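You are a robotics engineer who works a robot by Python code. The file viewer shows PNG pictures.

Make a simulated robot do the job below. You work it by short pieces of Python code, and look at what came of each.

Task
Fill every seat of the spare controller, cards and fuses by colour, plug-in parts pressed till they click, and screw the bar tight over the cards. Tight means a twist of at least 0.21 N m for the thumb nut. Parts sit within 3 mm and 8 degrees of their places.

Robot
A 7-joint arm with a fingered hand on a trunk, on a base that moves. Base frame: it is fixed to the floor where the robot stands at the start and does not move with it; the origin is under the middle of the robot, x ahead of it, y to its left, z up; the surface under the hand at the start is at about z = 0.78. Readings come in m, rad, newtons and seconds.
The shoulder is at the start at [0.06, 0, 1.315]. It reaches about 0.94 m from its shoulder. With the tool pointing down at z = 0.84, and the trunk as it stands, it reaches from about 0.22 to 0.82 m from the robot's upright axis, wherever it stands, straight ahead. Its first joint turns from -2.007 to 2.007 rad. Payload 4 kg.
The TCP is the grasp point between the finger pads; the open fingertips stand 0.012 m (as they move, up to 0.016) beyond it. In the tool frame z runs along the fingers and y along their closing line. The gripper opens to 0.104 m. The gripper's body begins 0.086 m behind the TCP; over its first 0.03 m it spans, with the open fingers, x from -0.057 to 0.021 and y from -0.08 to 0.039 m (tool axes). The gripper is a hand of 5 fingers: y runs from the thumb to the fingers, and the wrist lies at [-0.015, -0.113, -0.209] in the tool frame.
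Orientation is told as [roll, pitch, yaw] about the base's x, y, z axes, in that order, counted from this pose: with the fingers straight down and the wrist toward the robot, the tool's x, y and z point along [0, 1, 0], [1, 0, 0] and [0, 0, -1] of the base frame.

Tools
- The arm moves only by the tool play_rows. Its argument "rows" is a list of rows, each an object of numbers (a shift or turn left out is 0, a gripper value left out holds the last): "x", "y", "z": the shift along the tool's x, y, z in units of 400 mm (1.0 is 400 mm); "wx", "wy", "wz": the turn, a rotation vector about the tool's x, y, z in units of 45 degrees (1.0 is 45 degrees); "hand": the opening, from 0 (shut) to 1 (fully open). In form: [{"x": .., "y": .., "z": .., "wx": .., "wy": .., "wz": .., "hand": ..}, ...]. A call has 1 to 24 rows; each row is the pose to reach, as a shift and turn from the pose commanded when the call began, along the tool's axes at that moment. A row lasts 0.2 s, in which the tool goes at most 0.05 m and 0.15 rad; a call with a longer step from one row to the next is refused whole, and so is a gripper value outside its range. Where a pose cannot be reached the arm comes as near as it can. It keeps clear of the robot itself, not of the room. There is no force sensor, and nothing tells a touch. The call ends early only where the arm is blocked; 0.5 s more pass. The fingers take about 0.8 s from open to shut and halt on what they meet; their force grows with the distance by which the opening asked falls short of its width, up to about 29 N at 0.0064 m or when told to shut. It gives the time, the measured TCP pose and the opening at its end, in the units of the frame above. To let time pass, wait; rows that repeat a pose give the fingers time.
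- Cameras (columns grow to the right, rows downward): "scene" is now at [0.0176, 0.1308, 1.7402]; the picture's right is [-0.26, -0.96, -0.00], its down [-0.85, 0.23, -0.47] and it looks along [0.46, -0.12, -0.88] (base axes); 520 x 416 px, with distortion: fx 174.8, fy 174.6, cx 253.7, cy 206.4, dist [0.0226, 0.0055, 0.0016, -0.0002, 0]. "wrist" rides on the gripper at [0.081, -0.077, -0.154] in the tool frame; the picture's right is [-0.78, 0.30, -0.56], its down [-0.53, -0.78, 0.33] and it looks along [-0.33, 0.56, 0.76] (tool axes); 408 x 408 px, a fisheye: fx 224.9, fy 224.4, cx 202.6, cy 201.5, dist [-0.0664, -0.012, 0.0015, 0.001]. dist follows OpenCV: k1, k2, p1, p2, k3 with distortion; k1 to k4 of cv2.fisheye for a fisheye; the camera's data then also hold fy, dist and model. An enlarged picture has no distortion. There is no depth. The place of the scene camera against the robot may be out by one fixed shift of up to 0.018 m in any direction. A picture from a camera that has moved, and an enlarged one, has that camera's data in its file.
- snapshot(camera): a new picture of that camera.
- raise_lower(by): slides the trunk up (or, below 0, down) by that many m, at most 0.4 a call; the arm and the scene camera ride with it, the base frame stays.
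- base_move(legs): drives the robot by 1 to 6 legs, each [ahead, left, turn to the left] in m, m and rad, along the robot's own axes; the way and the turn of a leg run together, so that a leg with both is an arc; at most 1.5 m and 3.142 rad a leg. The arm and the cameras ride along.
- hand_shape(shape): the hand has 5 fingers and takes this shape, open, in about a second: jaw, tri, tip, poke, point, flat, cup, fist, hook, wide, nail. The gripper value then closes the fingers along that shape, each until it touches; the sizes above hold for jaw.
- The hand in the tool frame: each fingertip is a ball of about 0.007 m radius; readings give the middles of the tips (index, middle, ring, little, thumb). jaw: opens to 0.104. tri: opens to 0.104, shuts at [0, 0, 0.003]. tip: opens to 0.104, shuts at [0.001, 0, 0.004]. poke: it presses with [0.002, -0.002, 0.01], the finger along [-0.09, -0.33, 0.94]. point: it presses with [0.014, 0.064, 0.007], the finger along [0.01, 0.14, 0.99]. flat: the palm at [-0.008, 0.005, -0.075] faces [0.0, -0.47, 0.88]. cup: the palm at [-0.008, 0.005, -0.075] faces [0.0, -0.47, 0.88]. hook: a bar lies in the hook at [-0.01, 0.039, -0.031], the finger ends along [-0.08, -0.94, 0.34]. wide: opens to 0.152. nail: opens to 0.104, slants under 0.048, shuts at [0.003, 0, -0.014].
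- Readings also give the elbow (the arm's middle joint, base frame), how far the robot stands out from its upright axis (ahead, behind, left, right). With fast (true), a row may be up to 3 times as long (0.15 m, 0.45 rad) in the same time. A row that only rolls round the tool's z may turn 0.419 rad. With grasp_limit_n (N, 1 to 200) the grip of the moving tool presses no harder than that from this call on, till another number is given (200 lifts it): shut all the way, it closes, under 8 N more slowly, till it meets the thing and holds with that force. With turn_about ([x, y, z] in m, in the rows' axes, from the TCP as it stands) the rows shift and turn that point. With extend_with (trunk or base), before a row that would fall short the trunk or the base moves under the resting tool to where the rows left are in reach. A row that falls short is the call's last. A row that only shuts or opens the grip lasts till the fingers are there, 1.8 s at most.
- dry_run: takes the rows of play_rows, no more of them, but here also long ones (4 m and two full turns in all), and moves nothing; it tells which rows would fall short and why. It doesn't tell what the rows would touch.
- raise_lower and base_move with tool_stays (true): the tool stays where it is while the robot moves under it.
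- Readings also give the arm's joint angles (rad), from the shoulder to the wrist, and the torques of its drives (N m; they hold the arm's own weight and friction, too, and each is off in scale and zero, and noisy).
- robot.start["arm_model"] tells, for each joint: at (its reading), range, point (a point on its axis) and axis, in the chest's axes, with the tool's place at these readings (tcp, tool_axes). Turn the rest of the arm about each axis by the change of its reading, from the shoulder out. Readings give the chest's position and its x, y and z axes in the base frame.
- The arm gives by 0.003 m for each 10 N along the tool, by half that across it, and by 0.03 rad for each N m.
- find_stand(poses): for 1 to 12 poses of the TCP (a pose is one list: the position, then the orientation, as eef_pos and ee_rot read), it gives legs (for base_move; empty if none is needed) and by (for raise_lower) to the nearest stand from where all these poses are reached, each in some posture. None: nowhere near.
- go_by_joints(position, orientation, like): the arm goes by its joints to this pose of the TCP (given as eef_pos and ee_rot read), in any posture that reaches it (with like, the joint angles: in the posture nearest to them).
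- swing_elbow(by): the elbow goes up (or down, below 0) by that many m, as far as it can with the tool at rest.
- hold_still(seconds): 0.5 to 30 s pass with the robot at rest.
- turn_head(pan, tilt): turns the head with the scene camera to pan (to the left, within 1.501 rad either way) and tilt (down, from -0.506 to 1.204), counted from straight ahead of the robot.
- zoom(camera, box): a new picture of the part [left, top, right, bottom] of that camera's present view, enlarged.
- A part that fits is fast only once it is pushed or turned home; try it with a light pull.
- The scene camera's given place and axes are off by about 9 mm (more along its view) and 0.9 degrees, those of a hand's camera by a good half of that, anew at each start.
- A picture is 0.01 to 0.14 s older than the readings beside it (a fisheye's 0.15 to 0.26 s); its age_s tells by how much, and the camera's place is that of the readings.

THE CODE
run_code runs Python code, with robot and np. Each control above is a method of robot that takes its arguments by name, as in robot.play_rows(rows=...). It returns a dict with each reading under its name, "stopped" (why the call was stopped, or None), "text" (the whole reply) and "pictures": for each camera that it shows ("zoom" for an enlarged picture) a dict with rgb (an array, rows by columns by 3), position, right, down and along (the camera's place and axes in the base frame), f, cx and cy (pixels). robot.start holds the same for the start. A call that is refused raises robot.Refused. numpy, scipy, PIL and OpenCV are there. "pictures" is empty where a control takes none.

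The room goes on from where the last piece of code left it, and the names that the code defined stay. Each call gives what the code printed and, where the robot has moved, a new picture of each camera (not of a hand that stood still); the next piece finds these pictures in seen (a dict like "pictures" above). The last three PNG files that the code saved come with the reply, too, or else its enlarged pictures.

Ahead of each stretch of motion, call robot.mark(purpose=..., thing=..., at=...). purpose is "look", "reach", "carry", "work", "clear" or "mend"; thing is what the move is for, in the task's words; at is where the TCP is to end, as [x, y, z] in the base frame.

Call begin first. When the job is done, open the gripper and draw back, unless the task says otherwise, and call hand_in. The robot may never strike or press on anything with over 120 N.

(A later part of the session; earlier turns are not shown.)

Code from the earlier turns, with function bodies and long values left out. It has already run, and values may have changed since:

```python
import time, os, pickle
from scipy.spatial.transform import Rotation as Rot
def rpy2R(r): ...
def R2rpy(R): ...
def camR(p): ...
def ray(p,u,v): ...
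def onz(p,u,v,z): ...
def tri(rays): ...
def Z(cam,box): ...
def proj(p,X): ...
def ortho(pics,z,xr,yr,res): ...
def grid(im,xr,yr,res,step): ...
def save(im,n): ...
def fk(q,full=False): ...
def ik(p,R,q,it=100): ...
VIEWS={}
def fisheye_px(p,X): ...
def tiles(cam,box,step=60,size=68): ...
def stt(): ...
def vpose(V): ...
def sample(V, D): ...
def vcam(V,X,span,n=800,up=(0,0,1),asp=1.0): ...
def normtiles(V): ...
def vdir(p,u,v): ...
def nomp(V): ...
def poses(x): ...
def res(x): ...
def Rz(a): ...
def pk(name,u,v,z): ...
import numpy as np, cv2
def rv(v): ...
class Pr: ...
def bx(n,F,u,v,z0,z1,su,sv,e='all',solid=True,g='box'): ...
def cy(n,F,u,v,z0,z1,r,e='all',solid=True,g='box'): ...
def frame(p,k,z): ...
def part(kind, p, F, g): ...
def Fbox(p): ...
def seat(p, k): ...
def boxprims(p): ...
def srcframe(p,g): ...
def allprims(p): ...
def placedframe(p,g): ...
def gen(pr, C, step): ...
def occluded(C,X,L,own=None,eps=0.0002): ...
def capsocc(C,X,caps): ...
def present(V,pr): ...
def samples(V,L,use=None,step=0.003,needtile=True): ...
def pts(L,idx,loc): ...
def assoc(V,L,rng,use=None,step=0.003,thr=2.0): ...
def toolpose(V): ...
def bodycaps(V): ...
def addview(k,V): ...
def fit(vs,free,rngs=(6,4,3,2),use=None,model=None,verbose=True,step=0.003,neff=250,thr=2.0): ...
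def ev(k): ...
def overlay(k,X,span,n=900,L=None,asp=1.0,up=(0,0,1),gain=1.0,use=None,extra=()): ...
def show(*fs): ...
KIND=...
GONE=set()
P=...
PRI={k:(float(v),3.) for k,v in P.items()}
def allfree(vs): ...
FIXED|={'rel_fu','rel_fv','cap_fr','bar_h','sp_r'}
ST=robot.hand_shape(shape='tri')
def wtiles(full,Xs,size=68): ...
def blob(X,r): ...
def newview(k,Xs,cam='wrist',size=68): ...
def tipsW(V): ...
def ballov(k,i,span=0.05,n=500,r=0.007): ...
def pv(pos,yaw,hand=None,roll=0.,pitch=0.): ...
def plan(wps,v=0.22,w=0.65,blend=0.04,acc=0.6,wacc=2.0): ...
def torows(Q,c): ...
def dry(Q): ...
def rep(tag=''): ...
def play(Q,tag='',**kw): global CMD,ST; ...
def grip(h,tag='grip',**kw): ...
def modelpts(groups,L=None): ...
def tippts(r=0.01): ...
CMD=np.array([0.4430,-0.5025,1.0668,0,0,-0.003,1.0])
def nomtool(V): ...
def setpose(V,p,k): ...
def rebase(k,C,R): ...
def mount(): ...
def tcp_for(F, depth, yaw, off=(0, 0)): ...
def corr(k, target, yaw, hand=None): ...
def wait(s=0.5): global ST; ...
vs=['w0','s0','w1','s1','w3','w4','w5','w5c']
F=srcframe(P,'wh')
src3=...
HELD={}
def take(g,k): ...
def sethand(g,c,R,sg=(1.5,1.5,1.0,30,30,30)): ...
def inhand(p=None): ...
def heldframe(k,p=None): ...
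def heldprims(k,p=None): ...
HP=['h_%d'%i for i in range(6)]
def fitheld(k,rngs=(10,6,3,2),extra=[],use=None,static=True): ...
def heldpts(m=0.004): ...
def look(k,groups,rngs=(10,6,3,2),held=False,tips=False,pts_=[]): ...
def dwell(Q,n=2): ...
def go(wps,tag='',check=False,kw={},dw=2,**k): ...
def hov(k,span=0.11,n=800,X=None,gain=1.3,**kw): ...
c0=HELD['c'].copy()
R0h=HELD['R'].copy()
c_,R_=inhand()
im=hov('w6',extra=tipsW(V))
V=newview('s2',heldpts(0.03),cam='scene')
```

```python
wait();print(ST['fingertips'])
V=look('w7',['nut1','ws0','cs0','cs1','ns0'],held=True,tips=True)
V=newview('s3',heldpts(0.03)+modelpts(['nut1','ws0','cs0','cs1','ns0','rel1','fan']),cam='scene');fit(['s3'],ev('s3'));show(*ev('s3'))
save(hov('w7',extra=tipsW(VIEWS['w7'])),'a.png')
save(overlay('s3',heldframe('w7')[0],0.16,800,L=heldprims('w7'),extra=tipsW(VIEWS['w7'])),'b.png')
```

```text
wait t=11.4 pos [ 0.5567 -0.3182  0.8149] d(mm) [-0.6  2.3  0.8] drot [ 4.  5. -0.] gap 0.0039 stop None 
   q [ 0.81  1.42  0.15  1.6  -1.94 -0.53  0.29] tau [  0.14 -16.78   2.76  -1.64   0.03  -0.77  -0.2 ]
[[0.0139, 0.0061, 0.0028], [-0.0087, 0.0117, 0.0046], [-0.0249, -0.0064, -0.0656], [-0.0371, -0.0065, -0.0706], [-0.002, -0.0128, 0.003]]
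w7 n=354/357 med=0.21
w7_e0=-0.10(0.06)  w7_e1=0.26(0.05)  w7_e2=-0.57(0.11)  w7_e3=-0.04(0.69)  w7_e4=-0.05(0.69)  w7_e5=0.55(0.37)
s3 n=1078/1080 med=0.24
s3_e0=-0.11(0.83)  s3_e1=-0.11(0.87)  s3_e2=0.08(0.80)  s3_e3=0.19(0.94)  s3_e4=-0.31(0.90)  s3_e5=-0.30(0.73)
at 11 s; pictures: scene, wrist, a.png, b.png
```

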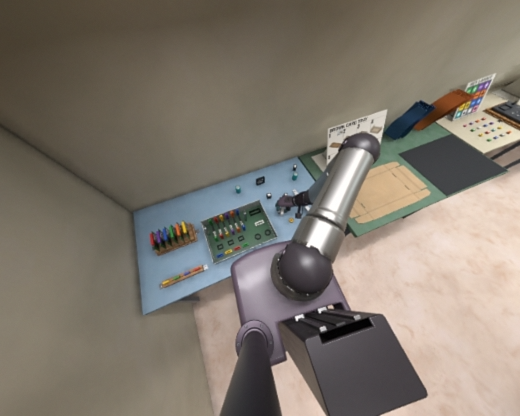

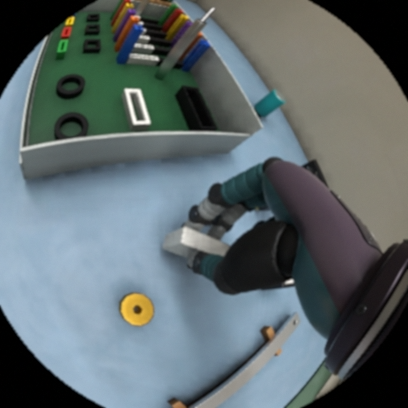

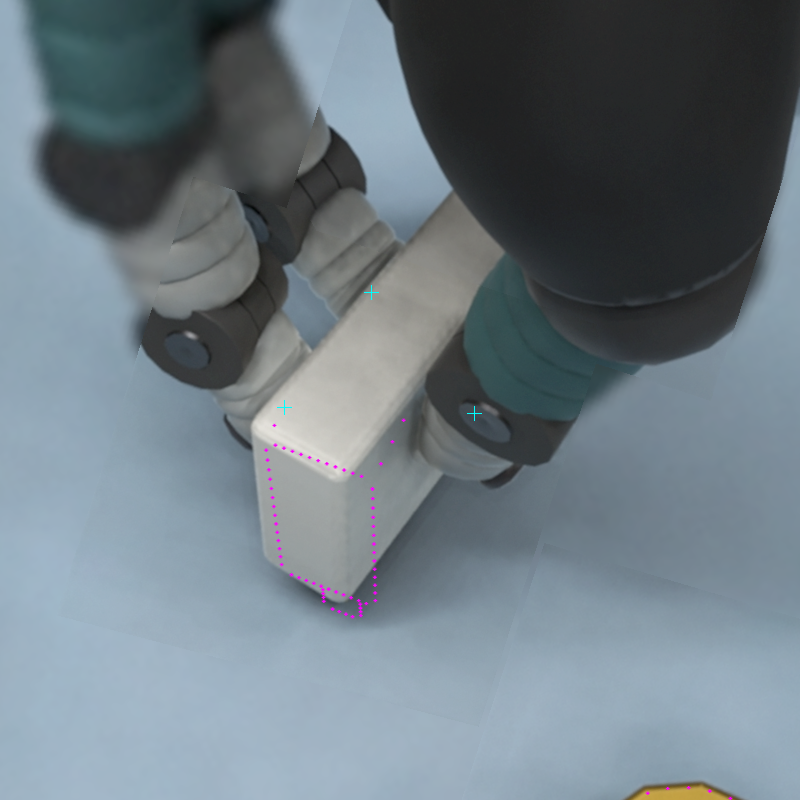

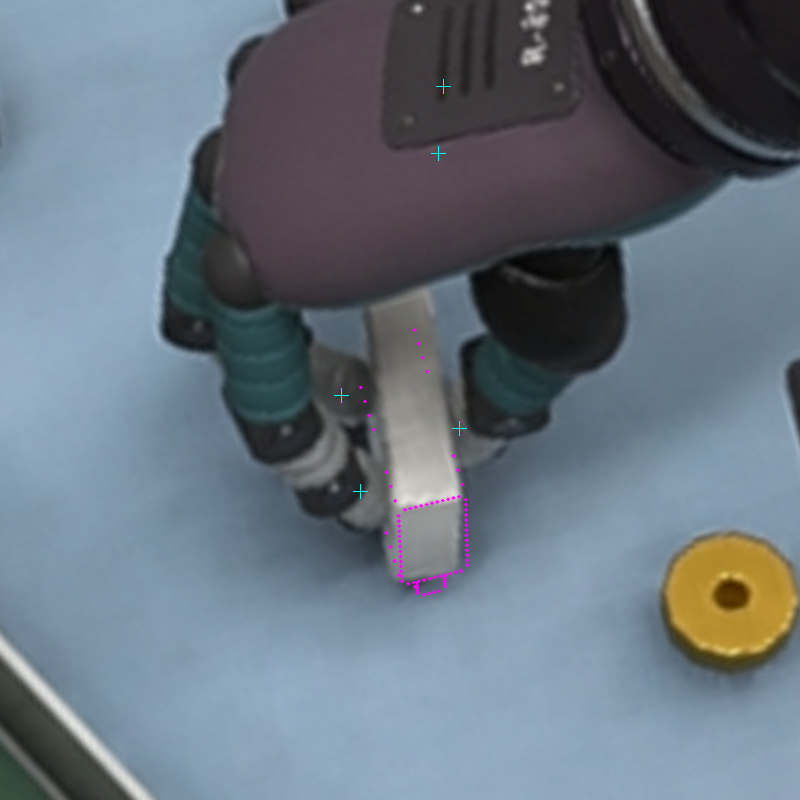

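```python
def tips(): print('   tips',np.round(np.array(ST['fingertips'])[[0,1,4]]*1e3,1).tolist(),'gap',ST['finger_gap'],'t',ST['time'])
play([CMD.copy()]*2,'ease',grasp_limit_n=12);tips()
for i in range(2):
    wait();tips()
V=look('w8',['nut1','ws0','cs0','cs1','ns0'],held=True,tips=True)
V=newview('s4',heldpts(0.03),cam='scene')
save(hov('w8',extra=tipsW(VIEWS['w8'])),'a.png')
save(overlay('s4',heldframe('w8')[0],0.16,800,L=heldprims('w8'),extra=tipsW(VIEWS['w8'])),'b.png')
```

```text
ease t=12.4 pos [ 0.5567 -0.3182  0.815 ] d(mm) [-0.6  2.3  0.9] drot [ 5.  6. -1.] gap 0.0066 stop None 
   q [ 0.81  1.42  0.15  1.6  -1.94 -0.53  0.3 ] tau [  0.15 -16.01   2.99  -2.     0.07  -0.7   -0.24]
   tips [[9.1, 10.9, 4.9], [-9.4, 10.2, 3.0], [1.8, -13.3, 3.2]] gap 0.0066 t 12.4
wait t=12.9 pos [ 0.5568 -0.3183  0.815 ] d(mm) [-0.5  2.2  0.9] drot [ 2.  5. -0.] gap 0.0065 stop None 
   q [ 0.81  1.42  0.15  1.6  -1.94 -0.53  0.3 ] tau [  0.1  -16.34   2.78  -1.53   0.01  -0.73  -0.2 ]
   tips [[9.1, 10.9, 4.9], [-9.4, 10.2, 3.0], [0.9, -11.7, 3.2]] gap 0.0065 t 12.9
wait t=13.4 pos [ 0.5568 -0.3182  0.8149] d(mm) [-0.5  2.3  0.8] drot [ 2.  5. -0.] gap 0.0067 stop None 
   q [ 0.81  1.42  0.15  1.6  -1.94 -0.53  0.29] tau [  0.12 -16.27   2.67  -1.64   0.01  -0.74  -0.2 ]
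   tips [[9.1, 10.9, 4.9], [-9.0, 11.0, 2.3], [0.9, -11.7, 3.2]] gap 0.0067 t 13.4
w8 n=355/358 med=0.22
w8_e0=-0.15(0.06)  w8_e1=0.33(0.05)  w8_e2=-0.47(0.11)  w8_e3=0.50(0.68)  w8_e4=0.17(0.70)  w8_e5=0.75(0.37)
at 13 s; pictures: scene, wrist, a.png, b.png
```

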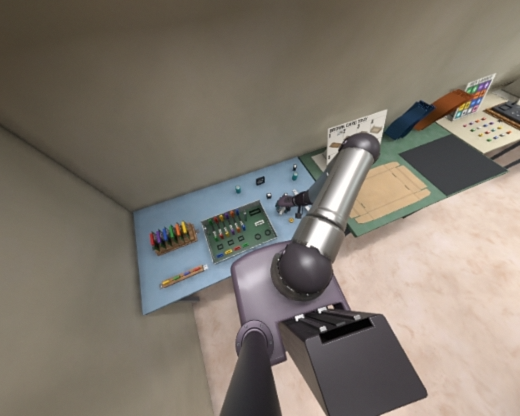

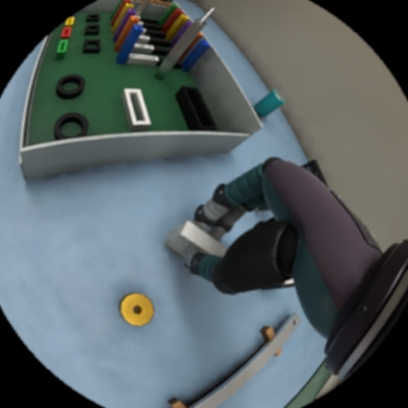

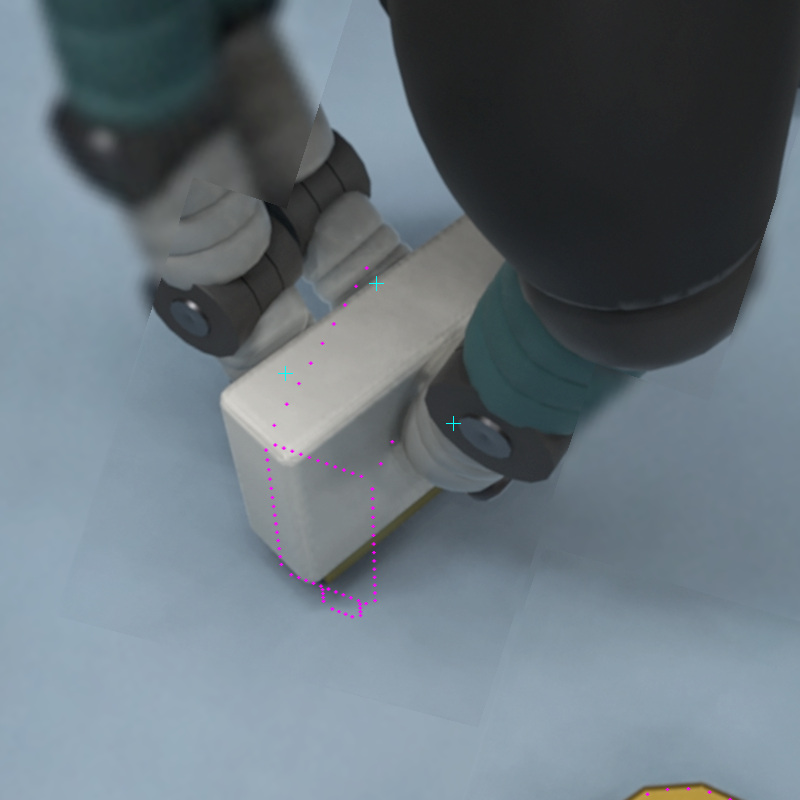

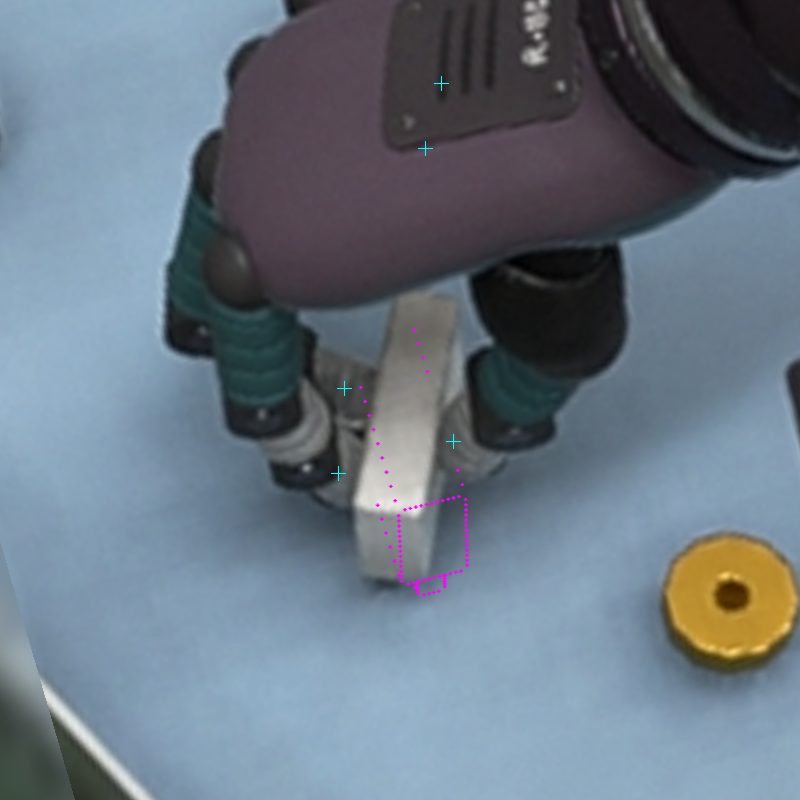

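```python
def capsocc(C,X,caps):
    occ=np.zeros(len(X),bool);D=X-C;Ln=np.linalg.norm(D,axis=1);D=D/Ln[:,None]
    for a,b,r0,r1 in caps:
        for s in np.linspace(0,1,int(np.linalg.norm(a-b)/min(r0,r1)*3)+2):
            c=a+(b-a)*s-C;r=r0+(r1-r0)*s;t=D@c;q=r*r-(c@c-t*t)
            occ|=(q>0)&(t>0)&(t-np.sqrt(np.maximum(q,0))<Ln)
    return occ
def bodycaps(V):
    st=V['st'];T,Rt=V.get('T',toolpose(V));W=lambda q:T+Rt@np.array(q);caps=[]
    ft=np.array(st['fingertips'])
    for i in range(4):
        k=np.array([ft[i][0]*0.6-0.004,0.028,-0.075]);mid=(ft[i]+k)/2+np.array([0,0.012,0])
        if ft[i][2]<-0.04: caps+=[(W(ft[i]),W([ft[i][0],0.018,-0.045]),0.009,0.011)];continue
        caps+=[(W(ft[i]),W(mid),0.007,0.012),(W(mid),W(k),0.012,0.016)]
    k=np.array([0.0,-0.036,-0.08]);mid=(ft[4]+k)/2+np.array([0,-0.004,0])
    caps+=[(W(ft[4]+[0,0.001,-0.004]),W(mid),0.009,0.012),(W(mid+[0,0,-0.01]),W(k),0.015,0.021),(W([-0.005,0.02,-0.085]),W([-0.012,-0.06,-0.15]),0.028,0.042)]
    if V['cam']=='scene':
        ch=np.array(st['chest position']);Pp=fk(np.array(st['joint angles']),True)[2]+ch
        caps+=[(Pp[0],Pp[1],0.075,0.075),(Pp[1],Pp[3],0.065,0.06),(Pp[3],Pp[5],0.06,0.06),(Pp[5],W([-0.012,-0.06,-0.15]),0.06,0.05),(W([0.081,-0.077,-0.154]),W([0.03,-0.077,-0.154]),0.03,0.03)]
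    return caps
sethand('wh',c0,R0h,sg=(2,2,1,60,60,100))
fitheld('w8',rngs=(15,8,4,2,2),use=lambda pr:pr.n=='heldb');c_,R_=inhand();print(c_,Rot.from_matrix(R_@R0h.T).as_rotvec(),heldframe('w8')[0])
save(hov('w8'),'a.png');save(overlay('s4',heldframe('w8')[0],0.16,800,L=heldprims('w8')),'b.png')
```

```text
w8 n=52/63 med=0.67
h_0=0.02(0.28)  h_1=-1.98(0.39)  h_2=-0.00(0.78)  h_3=19.48(5.48)  h_4=-37.92(5.68)  h_5=98.03(7.88)
[ 0.0004 -0.0023 -0.0105] [ 0.0195 -0.0379  0.098 ] [ 0.5551 -0.3198  0.8251]
at 13 s; pictures: a.png, b.png
```

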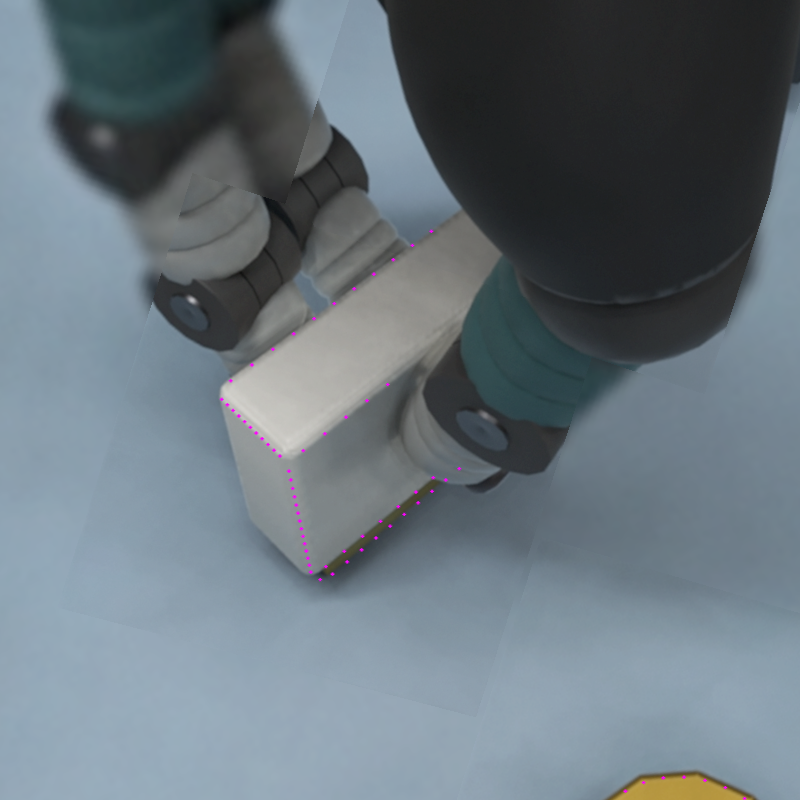

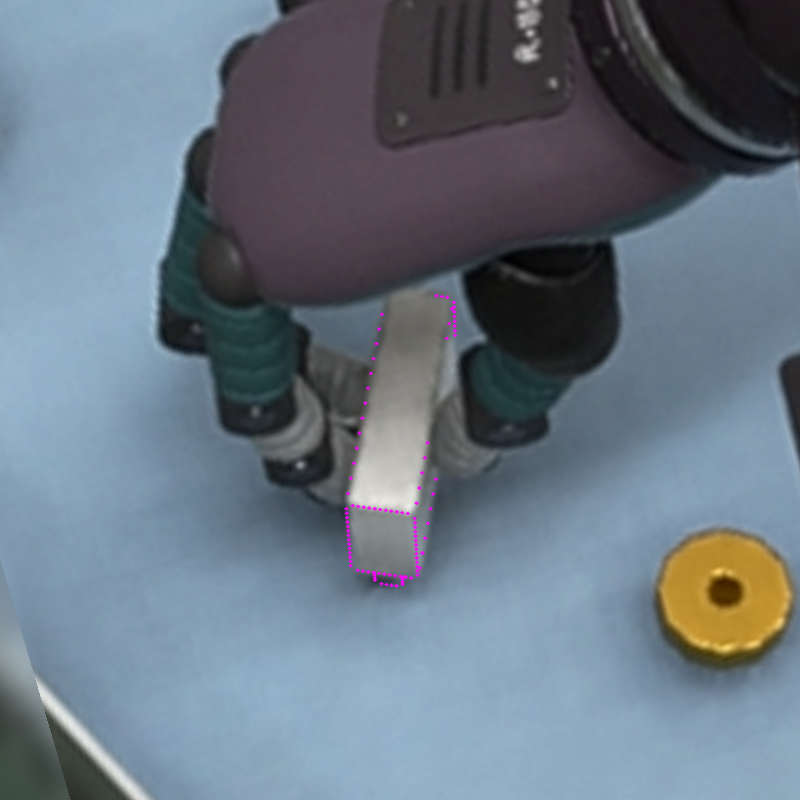

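```python
src4=r'''
def hov(k,span=0.11,n=800,X=None,gain=1.3,kw=None,**k2):
    kw=kw or k;X=heldframe(kw)[0]-[0,0,0.02] if X is None else X;V=VIEWS[k];ex=V.get('extra',[]);V['extra']=[]
    im=overlay(k,X,span,n,L=allprims(P)+heldprims(kw),gain=gain,**k2);V['extra']=ex;return im
def fitheld(k,rngs=(10,6,3,2),extra=[],use=None,also=[],names=None):
    S=allprims(P)
    for j in [k]+also: VIEWS[j]['extra']=[]
    fit([k]+also,HP+extra,rngs=rngs,model=lambda p:heldprims(k,p)+S,use=lambda pr:pr.g=='held' and (names is None or pr.n[4:] in names),step=0.0015,neff=150)
    show(*(HP+extra))
    for j in [k]+also: VIEWS[j]['extra']=heldprims(k)
def seatframe(s,ztop,yaw=0.):
    F=Fbox(P);u,v=seat(P,s);return F[0]+F[1]@np.array([u,v,ztop])*1e-3,F[1]@Rz(yaw)
def unwrap(r,ref):
    r=np.array(r);r[2]=ref+(r[2]-ref+np.pi)%(2*np.pi)-np.pi;return r
def cmdfor(k,Td,Rd,hand=None,yref=None,local=True):
    T,Rt=VIEWS[k]['T'];c=VIEWS[k].get('cmd',CMD)
    if local: Rc=Rd@Rt.T@rpy2R(c[3:6]) if False else rv(Rot.from_matrix(rpy2R(c[3:6])@Rt.T).as_rotvec())@Rd;Tc=Td+c[:3]-T
    else: Rc=Rd;Tc=Td
    return np.r_[Tc,unwrap(R2rpy(Rc),CMD[5] if yref is None else yref),CMD[6] if hand is None else hand]
def aim(k,Fd,**kw):
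    c,R=inhand();Rd=Fd[1]@R.T;return cmdfor(k,Fd[0]-Rd@c,Rd,**kw)
def up(q,dz,hand=None):
    q=np.array(q,float);q[2]+=dz
    if hand is not None: q[6]=hand
    return q
def err(k,s,h,yaw=0.):
    # held part against its seat, in the box frame (mm, mrad)
    c,R=heldframe(k);F=seatframe(s,0,yaw);B=Fbox(P)[1]
    top=(c-F[0])@B*1e3;foot=(c-R[:,2]*h*1e-3-F[0])@B*1e3;rot=Rot.from_matrix(R@F[1].T).as_rotvec()@B*1e3
    print('ERR top',np.round(top,2),'foot',np.round(foot,2),'rot',np.round(rot,0));return top,foot,rot
def scene(k,Xs,groups=[]):
    V=newview(k,list(Xs)+modelpts(groups),cam='scene')
    if groups: fit([k],ev(k),rngs=(4,2,1.5));show(*ev(k))
    return V
_addview=addview
def addview(k,V):
    V['cmd']=CMD.copy();_addview(k,V)
'''
open('lib4.py','w').write(src4); exec(src4)
VIEWS['w8']['cmd']=CMD.copy()
for i in range(6): P['s4_e%d'%i]=P['s3_e%d'%i]
fitheld('w8',rngs=(4,2,2),also=['s4'],names='b')
robot.mark(purpose='carry',thing='white plug',at=list(seatframe('wh',35)[0]))
q=aim('w8',seatframe('wh',P['ws_h']+P['wh_h']+7),local=False);print(q)
a=CMD.copy();a[2]=0.895;b=q.copy();b[2]=0.895
go([a,b,q],'carry',v=[0.15,0.22,0.12],blend=0.035);tips()
V=look('w9',['ws0','cs0','cs1','ns0','rs0','fs0','gp5-1','gp51','cw5','st0'],held=True)
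scene('s5',heldpts(0.02),['ws0','cs0','cs1','ns0','rs0','fs0'])
c_,R_=inhand();sethand('wh',c_,R_,sg=(1,1,1,30,30,30))
fitheld('w9',also=['s5'],names='b');err('w9','wh',P['wh_h'])
save(hov('w9',0.13,900),'a.png');save(hov('s5',0.13,700,kw='w9'),'b.png')
```

```text
w8 n=57/69 med=0.40 s4 n=77/77 med=0.29
h_0=0.55(0.16)  h_1=-2.32(0.21)  h_2=-0.81(0.42)  h_3=16.49(4.74)  h_4=-28.59(3.77)  h_5=92.53(6.29)
[ 0.5284 -0.1718  0.8464  0.0338 -0.0185  0.2146  0.    ]
carry t=16.9 pos [ 0.5284 -0.171   0.8465] d(mm) [0.  0.8 0.1] drot [0. 4. 1.] gap 0.0067 stop None 
   q [ 0.5   1.41  0.23  2.1  -0.29 -0.88 -0.48] tau [  0.27 -14.15   2.68   1.84  -0.46  -0.64  -0.17]
   tips [[9.1, 10.9, 4.9], [-9.3, 10.7, 3.3], [0.4, -11.8, 2.3]] gap 0.0067 t 16.9
w9 n=658/692 med=0.62
w9_e0=-0.74(0.07)  w9_e1=0.63(0.04)  w9_e2=-1.08(0.11)  w9_e3=0.73(0.80)  w9_e4=0.29(0.88)  w9_e5=0.19(0.43)
s5 n=871/872 med=0.14
s5_e0=-0.04(0.92)  s5_e1=-0.07(0.93)  s5_e2=0.19(0.87)  s5_e3=0.06(1.03)  s5_e4=-0.08(0.96)  s5_e5=-0.27(1.22)
w9 n=65/71 med=0.62
h_0=0.39(0.24)  h_1=-0.61(0.34)  h_2=-0.83(0.70)  h_3=38.68(5.18)  h_4=1.65(3.93)  h_5=-63.48(6.22)
ERR top [-0.76  2.04 61.34] foot [-2.44  1.89 17.11] rot [-2. 38. 65.]
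at 17 s; pictures: scene, wrist, a.png, b.png
```

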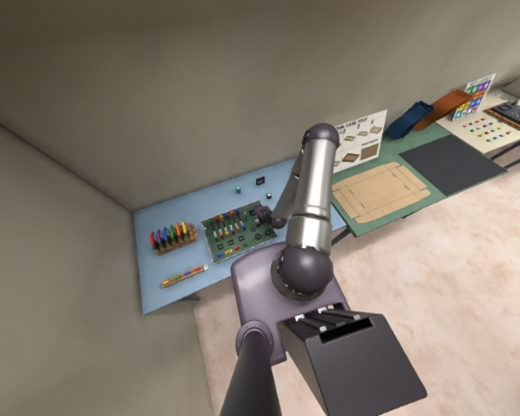

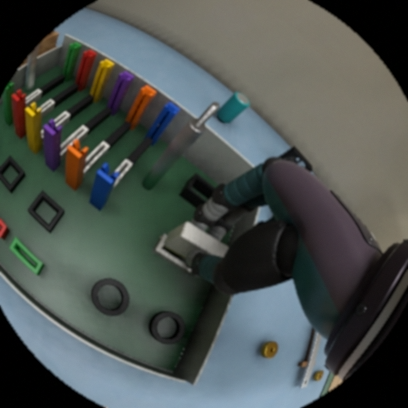

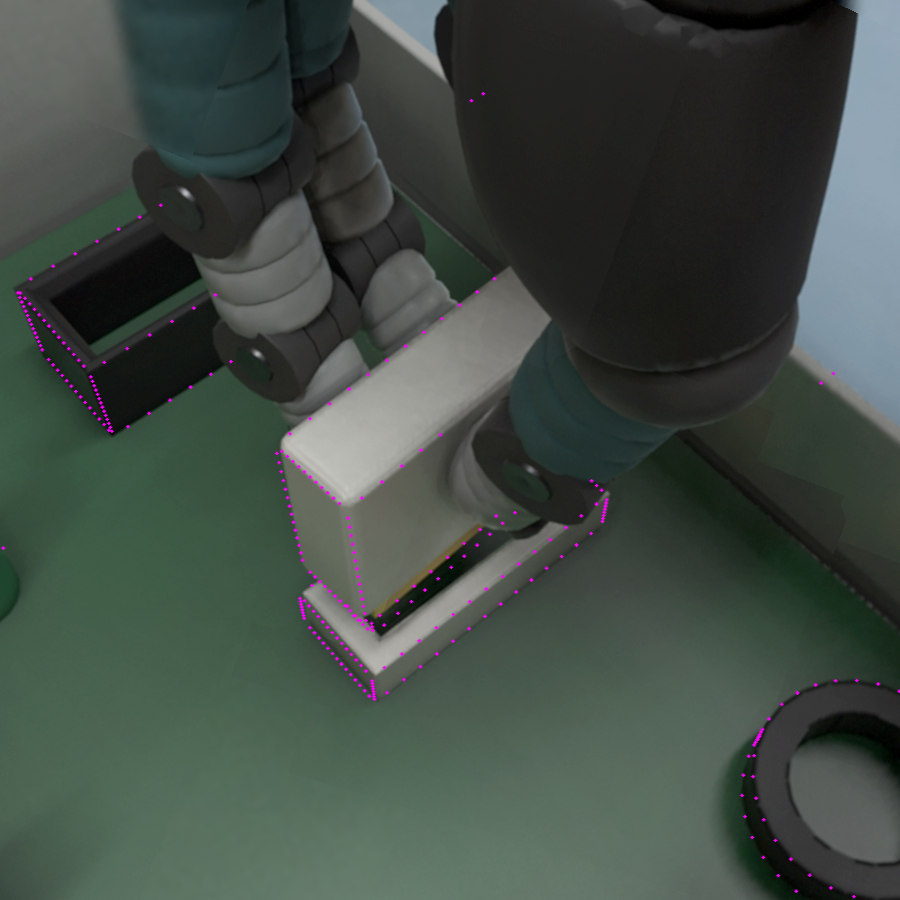

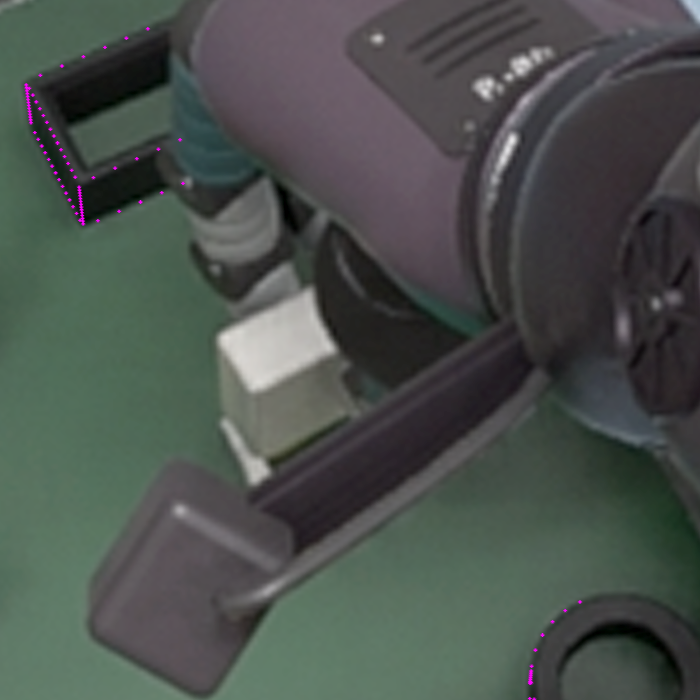

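```python
F=seatframe('wh',10)
save(overlay('w9',F[0]+F[1]@[0,0.012,0.008],0.055,1000,L=[],gain=1.4),'a.png')
save(overlay('w9',seatframe('cap1',8)[0]+[0.02,0.04,0],0.16,1100,gain=1.3),'b.png')
save(overlay('w4',seatframe('wh',8)[0],0.08,900,L=[],gain=1.3),'c.png')
```

```text
at 17 s; pictures: a.png, b.png, c.png
```

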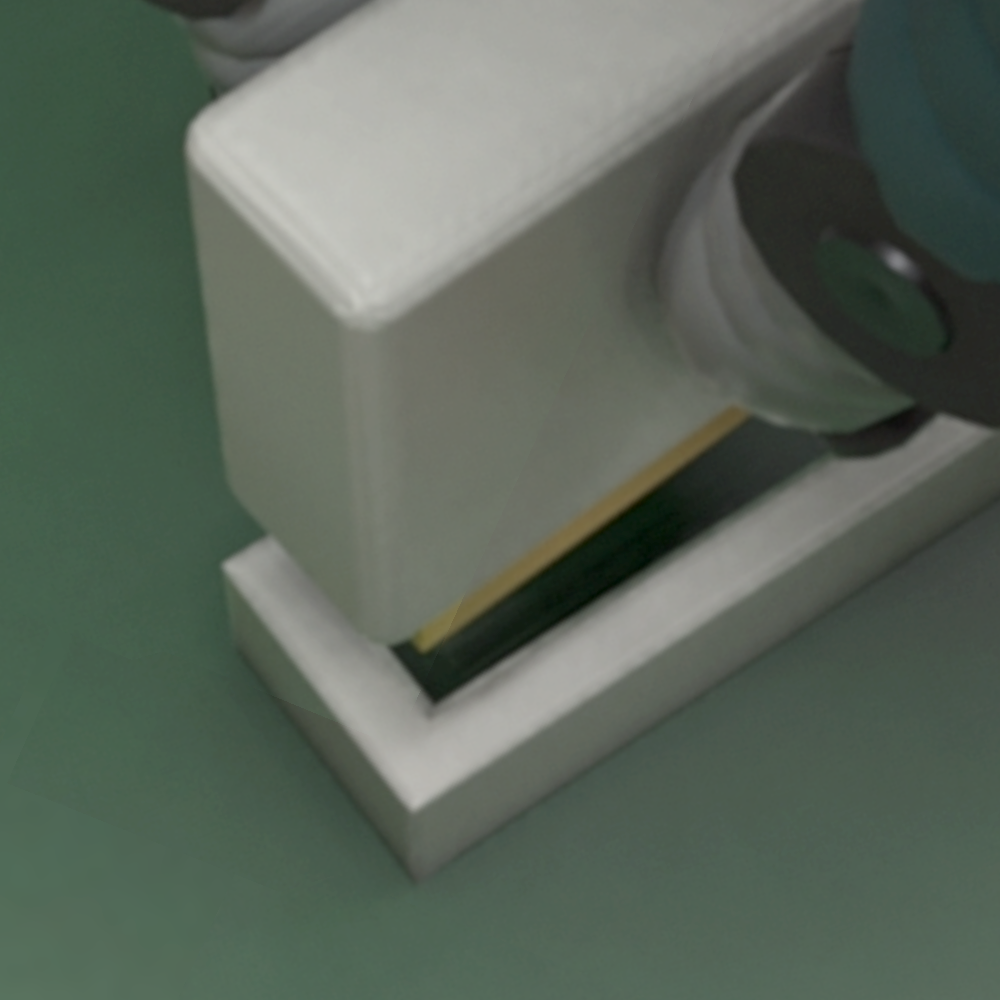

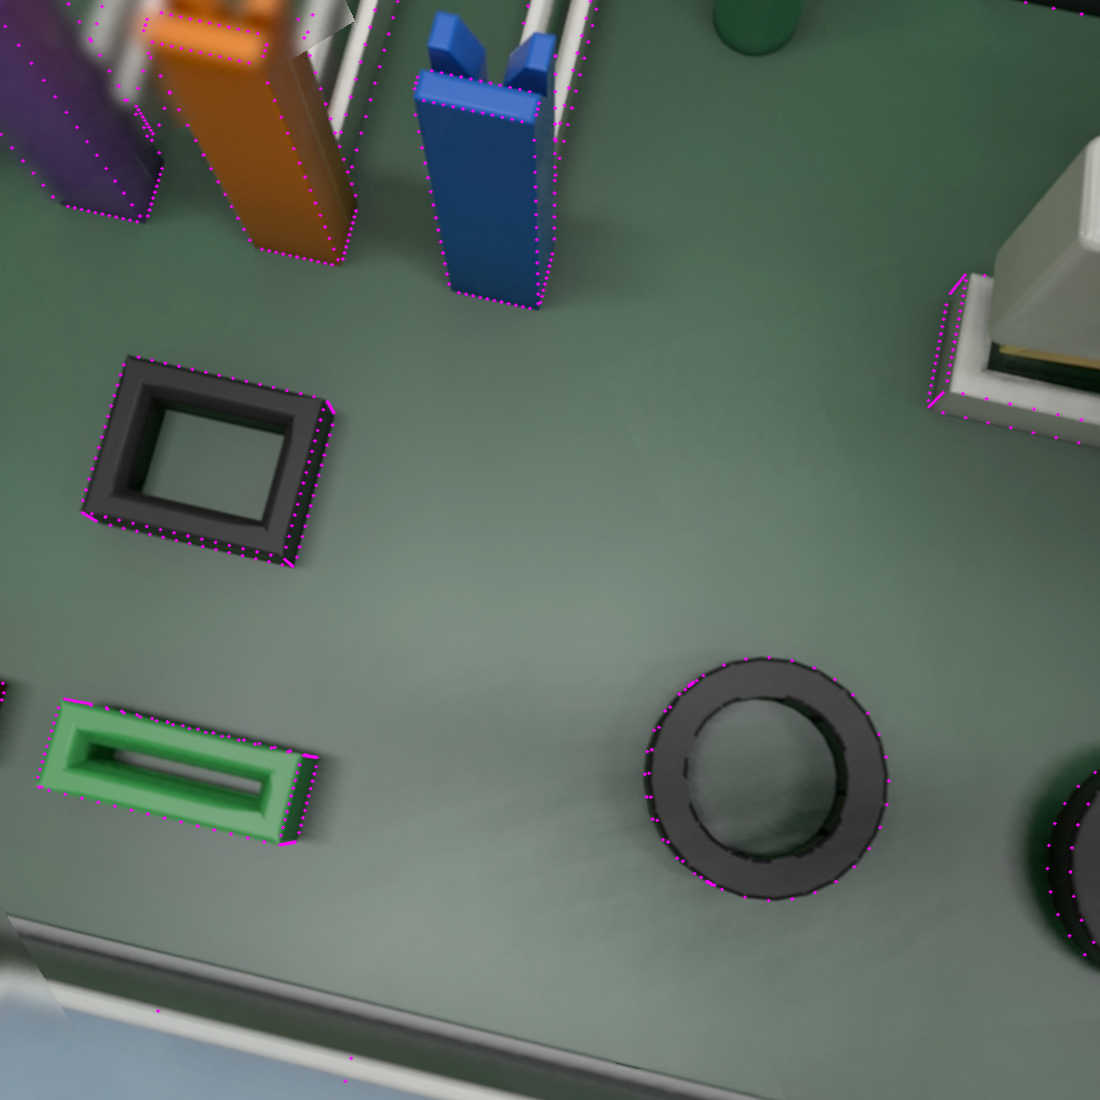

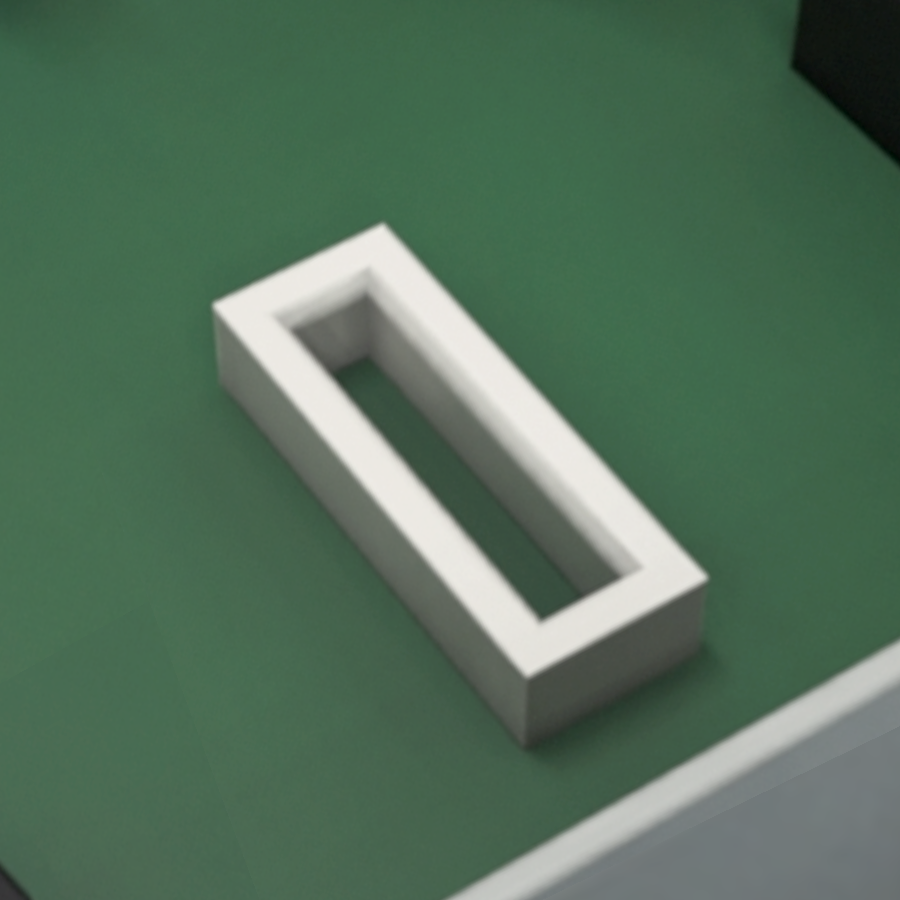

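```python
src5=r'''
RAD={'wh':1.5,'rel':1.2,'fuse':1.2,'card':1.3,'fan':0.,'bar':0.}
_gen0=_gen0 if '_gen0' in globals() else gen
def radof(pr):
    g=pr.g.rstrip('@')
    if g=='held': g=HELD['g']
    if g in KIND and pr.t=='b' and pr.n[-1] in 'bt': return RAD.get(KIND[g],0)*1e-3
    return 0.
def gen(pr,C,step):
    r=radof(pr)
    if r==0: return _gen0(pr,C,step)
    loc=[];tan=[];h=pr.h;c=(C-pr.c)@pr.R
    for ax in range(3):
        if h[ax]-r<0.0012: continue
        n=int(min(max(2*(h[ax]-r)/step,1),24));o=[i for i in range(3) if i!=ax]
        ts=((np.arange(n)+0.5)/n*2-1)*(1-(r+0.0003)/h[ax])
        for s1 in (-1,1):
            for s2 in (-1,1):
                e=np.array([s1*c[o[0]]-h[o[0]],s2*c[o[1]]-h[o[1]]])
                if (e<0).all(): continue
                if (e>0).all():
                    if NOINNER: continue
                    m=np.array([1,1])/np.sqrt(2)
                else: m=np.abs(e[::-1])/np.linalg.norm(e)
                l=np.zeros((n,3));l[:,ax]=ts;l[:,o[0]]=s1*(1-r*(1-m[0])/h[o[0]]);l[:,o[1]]=s2*(1-r*(1-m[1])/h[o[1]])
                loc.append(l);tan.append(np.tile(pr.R[:,ax],(n,1)))
    return np.concatenate(loc),np.concatenate(tan)
NOINNER=False
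def occluded(C,X,L,own=None,eps=0.0002):
    occ=np.zeros(len(X),bool);D=X-C;ln=np.linalg.norm(D,axis=1)
    for j,pr in enumerate(L):
        if not pr.solid: continue
        o=(C-pr.c)@pr.R;d=D@pr.R
        h=np.tile(pr.h+0.0004,(len(X),1))
        if own is not None: h[own[0]==own[1][j]]=np.maximum(pr.h-eps-0.45*radof(pr),1e-4)
        d=np.where(np.abs(d)<1e-12,1e-12,d)
        t1=(-h-o)/d;t2=(h-o)/d;lo=np.minimum(t1,t2);hi=np.maximum(t1,t2)
        if pr.t=='b': a=lo.max(1);b=hi.min(1)
        else:
            A=d[:,0]**2+d[:,1]**2;B=o[0]*d[:,0]+o[1]*d[:,1];Q=B*B-A*(o[0]**2+o[1]**2-h[:,0]**2);q=np.sqrt(np.maximum(Q,0))
            a=np.maximum((-B-q)/A,lo[:,2]);b=np.where(Q>0,np.minimum((-B+q)/A,hi[:,2]),-1)
        occ|=(a<b)&(b>0)&(a<1-0.0012/ln)
    return occ
GV=[]
def gfit(add=[],rngs=(3,2,1.5),neff=1000):
    for k in add:
        if k not in GV: GV.append(k)
    fr=[k for k in allfree(GV) if not k.startswith('h_')]
    fit(GV,fr,rngs=rngs,neff=neff,use=lambda pr:pr.g[-1]!='@' and not (pr.n[-1]=='f' and pr.g in KIND and KIND[pr.g] in ('rel','cap','wh')))
'''
open('lib5.py','w').write(src5); exec(src5)
FIXED|={'wh_fu','wh_fv'}
t=time.time();gfit(['w0','s0','w1','s1','w3','w4','w5c','w9'],rngs=(4,3,2,1.5));print(time.time()-t)
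show(*[k for k in allfree(GV) if not (k[0] in 'cf' and k[1].isupper())])
save(overlay('w9',seatframe('cap1',8)[0]+[0.03,0.01,0],0.19,1100,gain=1.3),'b.png')
```

```text
w0 n=2308/2385 med=0.28 s0 n=3637/3691 med=0.23 w1 n=1096/1124 med=0.21 s1 n=3611/3659 med=0.18 w3 n=1621/1658 med=0.28 w4 n=1261/1284 med=0.32 w5c n=403/411 med=0.31 w9 n=641/686 med=0.39
19.99946928024292
bx=553.54(0.76)  by=7.15(0.70)  bz=796.61(0.65)  ba=121.95(1.84)  tz=782.49(0.73)  cp=32.00(0.05)  g_u=56.97(0.09)  g_t=3.74(0.08)  g_h=59.47(0.12)  g_w=14.07(0.06)  g_i=46.07(0.09)  cw_0=-42.63(0.17)  cw_1=0.70(0.10)  cw_h=11.50(0.09)  cw_w=9.02(0.08)  rs_u=-92.88(0.15)  rs_v=-44.96(0.12)  rs_p=59.95(0.12)  rs_h=8.62(0.13)  rs_su=24.48(0.09)  rs_sv=30.50(0.12)  fs_u=-137.94(0.22)  fs_v=-53.94(0.14)  fs_p=47.98(0.11)  fs_h=13.58(0.21)  fs_su=12.31(0.08)  fs_sv=34.57(0.15)  ws_u=-49.70(0.11)  ws_v=-174.73(0.27)  ws_h=10.18(0.12)  ws_su=18.79(0.09)  ws_sv=50.71(0.14)  ns_u=24.94(0.11)  ns_v=-177.86(0.28)  ns_h=19.54(0.11)  ns_su=24.62(0.11)  ns_sv=66.41(0.15)  cs_u=-119.94(0.19)  cs_v=-194.93(0.30)  cs_p=59.98(0.11)  cs_h=8.78(0.10)  cs_r=16.85(0.03)  st_v=109.98(0.18)  st_h=101.50(3.00)  st_r=7.03(0.06)  sp_h=124.00(3.00)  w_t=2.81(0.07)  w_u0=-169.74(0.27)  w_u1=69.64(0.46)  w_v0=-229.90(0.36)  w_v1=129.85(0.40)  w_hb=55.22(0.40)  w_hf=19.24(0.36)  w_hs=35.30(0.17)  rel_u=21.84(0.12)  rel_v=27.85(0.15)  rel_hb=31.39(0.28)  rel_h=39.23(0.39)  rel_lu=12.43(0.19)  rel_lv=18.42(0.25)  cap_hb=51.70(0.20)  cap_h=59.53(0.38)  cap_e=0.94(0.14)  cap_r=15.70(0.06)  cap_lr=11.96(0.10)  fan_h=56.68(0.26)  fan_u=15.65(0.31)  fan_v=57.44(0.20)  wh_hb=31.86(0.26)  wh_h=43.05(0.50)  wh_u=14.45(0.09)  wh_v=49.48(0.23)  nut_h=13.06(0.37)  nut_r=13.14(0.04)  nut_hr=3.75(0.06)  bar_top=17.30(0.46)  bar_u=19.43(0.17)  bar_v=243.21(0.51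)  bar_hv=109.90(0.24)  bar_hr=3.79(0.11)  fu_hb=18.69(1.31)  fu_u=9.15(0.43)  fu_v=28.52(0.55)  cd_th=14.02(0.80)  cd_tu=64.04(0.62)  cd_tv=11.63(0.22)  cd_pz=12.52(1.15)  cd_u=101.21(1.10)  cd_v=2.16(0.36)  kx=568.67(1.32)  ky=301.11(1.07)  ka=124.49(3.18)  k_top=107.88(0.97)  k_p=32.04(0.25)  k_bh=7.46(1.13)  k_bu=110.67(1.21)  k_bv=215.89(0.84)  k_h=38.30(1.31)  k_u=102.87(1.10)  k_v=199.54(0.77)  fx=360.01(1.22)  fy=275.64(1.11)  fa=123.20(4.61)  f_top=37.62(1.43)  f_p=50.10(0.51)  f_h=18.03(1.52)  f_u=29.83(0.63)  f_v=200.13(0.84)  rel1x=681.75(0.68)  rel1y=-281.11(0.67)  rel1a=-80.19(8.16)  rel2x=651.69(0.69)  rel2y=-379.73(0.67)  rel2a=1278.22(6.85)  rel3x=848.54(1.01)  rel3y=-519.87(0.95)  rel3a=1087.81(11.29)  cap1x=777.00(0.81)  cap1y=-107.48(0.80)  cap2x=773.26(0.87)  cap2y=-489.12(0.84)  fanx=804.44(0.81)  fany=-261.93(0.80)  fana=148.75(7.68)  whx=556.35(0.63)  why=-318.99(0.60)  wha=901.72(3.24)  nut1x=494.65(0.61)  nut1y=-358.00(0.60)  nut2x=481.02(0.81)  nut2y=-563.92(0.76)  barx=567.18(0.74)  bary=-474.38(0.69)  bara=-1356.55(2.02)  hew0=-1.32(0.66)  hes0=2.14(1.80)  hew1=3.91(0.65)  hes1=-2.68(1.80)  hew2=4.60(0.30)  hes2=4.65(1.53)  hew3=-3.65(1.25)  hes3=-0.20(2.50)  hew4=0.36(0.95)  hes4=-5.44(2.51)  hew5=1.15(1.53)  hes5=10.75(2.63)  w0_e0=0.27(0.41)  w0_e1=-1.07(0.44)  w0_e2=0.05(0.40)  w0_e3=-1.01(0.77)  w0_e4=-0.33(0.80)  w0_e5=-0.34(0.68)  s0_e0=0.18(0.89)  s0_e1=-0.12(0.87)  s0_e2=0.07(0.82)  s0_e3=0.56(2.13)  s0_e4=-0.19(2.16)  s0_e5=-0.18(2.09)  w1_e0=-0.57(0.45)  w1_e1=0.67(0.43)  w1_e2=0.65(0.41)  w1_e3=-0.54(0.81)  w1_e4=-0.26(0.87)  w1_e5=0.44(0.69)  s1_e0=-0.15(0.89)  s1_e1=0.10(0.87)  s1_e2=-0.09(0.82)  s1_e3=0.30(2.13)  s1_e4=-0.03(2.16)  s1_e5=-0.44(2.09)  w3_e0=1.18(0.34)  w3_e1=0.00(0.33)  w3_e2=-0.00(0.36)  w3_e3=0.10(0.82)  w3_e4=0.59(0.86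)  w3_e5=-0.70(0.69)  w4_e0=0.56(0.44)  w4_e1=1.24(0.43)  w4_e2=0.90(0.38)  w4_e3=0.32(0.79)  w4_e4=1.68(0.81)  w4_e5=0.52(0.67)  w5c_e0=0.07(0.43)  w5c_e1=0.04(0.43)  w5c_e2=-0.21(0.39)  w5c_e3=-0.17(0.87)  w5c_e4=0.67(0.87)  w5c_e5=-0.51(0.71)  h_0=0.39(0.24)  h_1=-0.61(0.34)  h_2=-0.83(0.70)  h_3=38.68(5.18)  h_4=1.65(3.93)  h_5=-63.48(6.22)  w9_e0=-0.47(0.48)  w9_e1=0.50(0.44)  w9_e2=-0.87(0.39)  w9_e3=0.62(0.89)  w9_e4=-0.10(0.94)  w9_e5=0.14(0.72)
at 17 s; pictures: b.png
```

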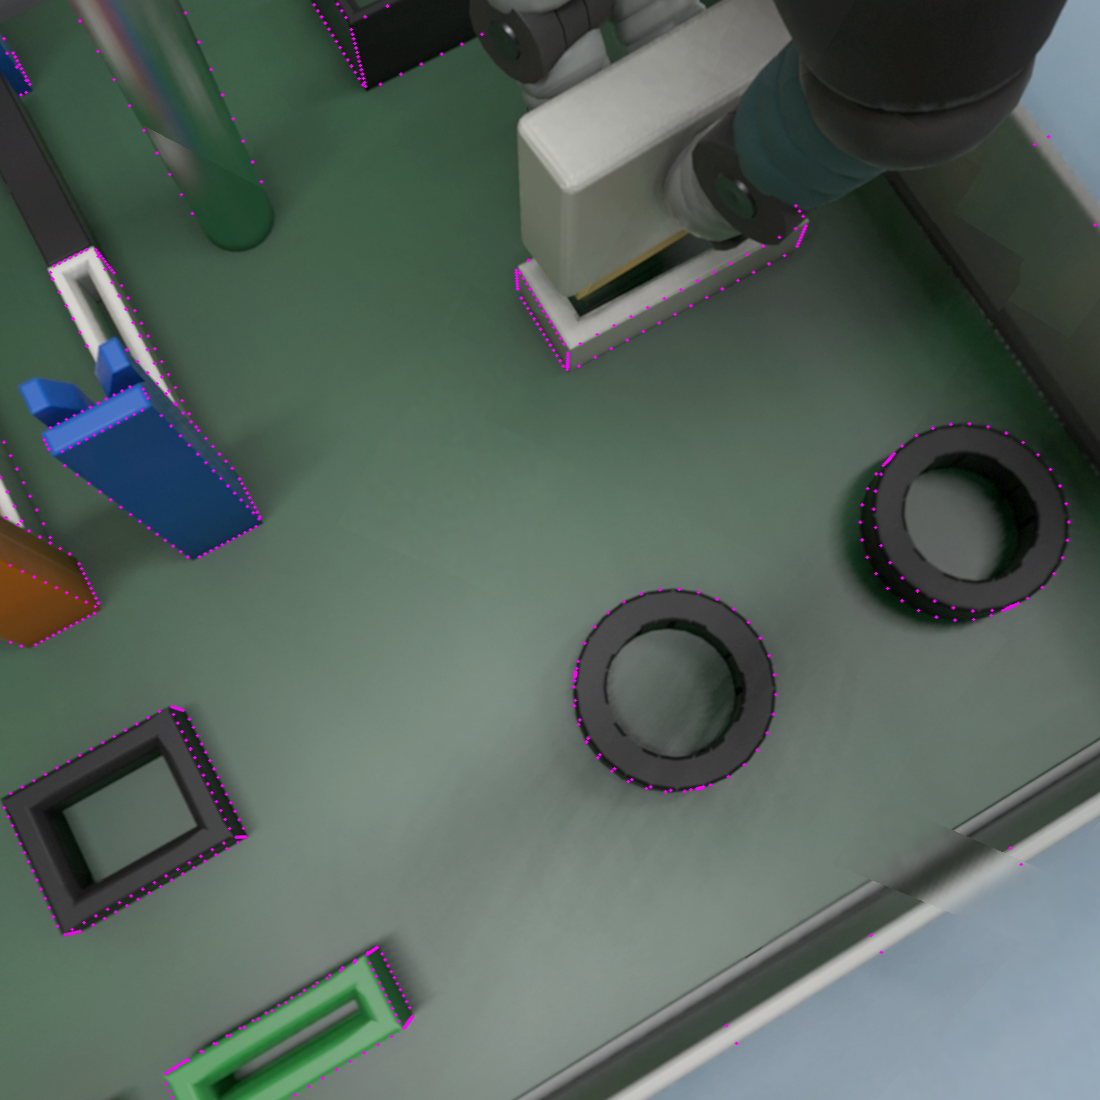

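```python
c_,R_=inhand();sethand('wh',c_,R_,sg=(1,1,1,30,30,30))
fitheld('w9',rngs=(6,3,2,2),names='b');err('w9','wh',P['wh_h']);print(inhand())
F=seatframe('wh',10)
save(hov('w9',0.075,1000,X=F[0]+F[1]@[0,0.005,0.02]),'a.png')
```

```text
w9 n=84/93 med=0.58
h_0=0.29(0.22)  h_1=-0.49(0.32)  h_2=-1.19(0.66)  h_3=-2.05(4.63)  h_4=-3.06(4.38)  h_5=-3.62(5.52)
ERR top [-1.08  2.46 62.52] foot [-2.59  2.18 19.49] rot [-5. 35. 69.]
(array([ 0.0013, -0.0033, -0.0134]), array([[-0.0254,  0.999 ,  0.0377],
       [ 0.9983,  0.0234,  0.0528],
       [ 0.0519,  0.039 , -0.9979]]))
at 17 s; pictures: a.png
```

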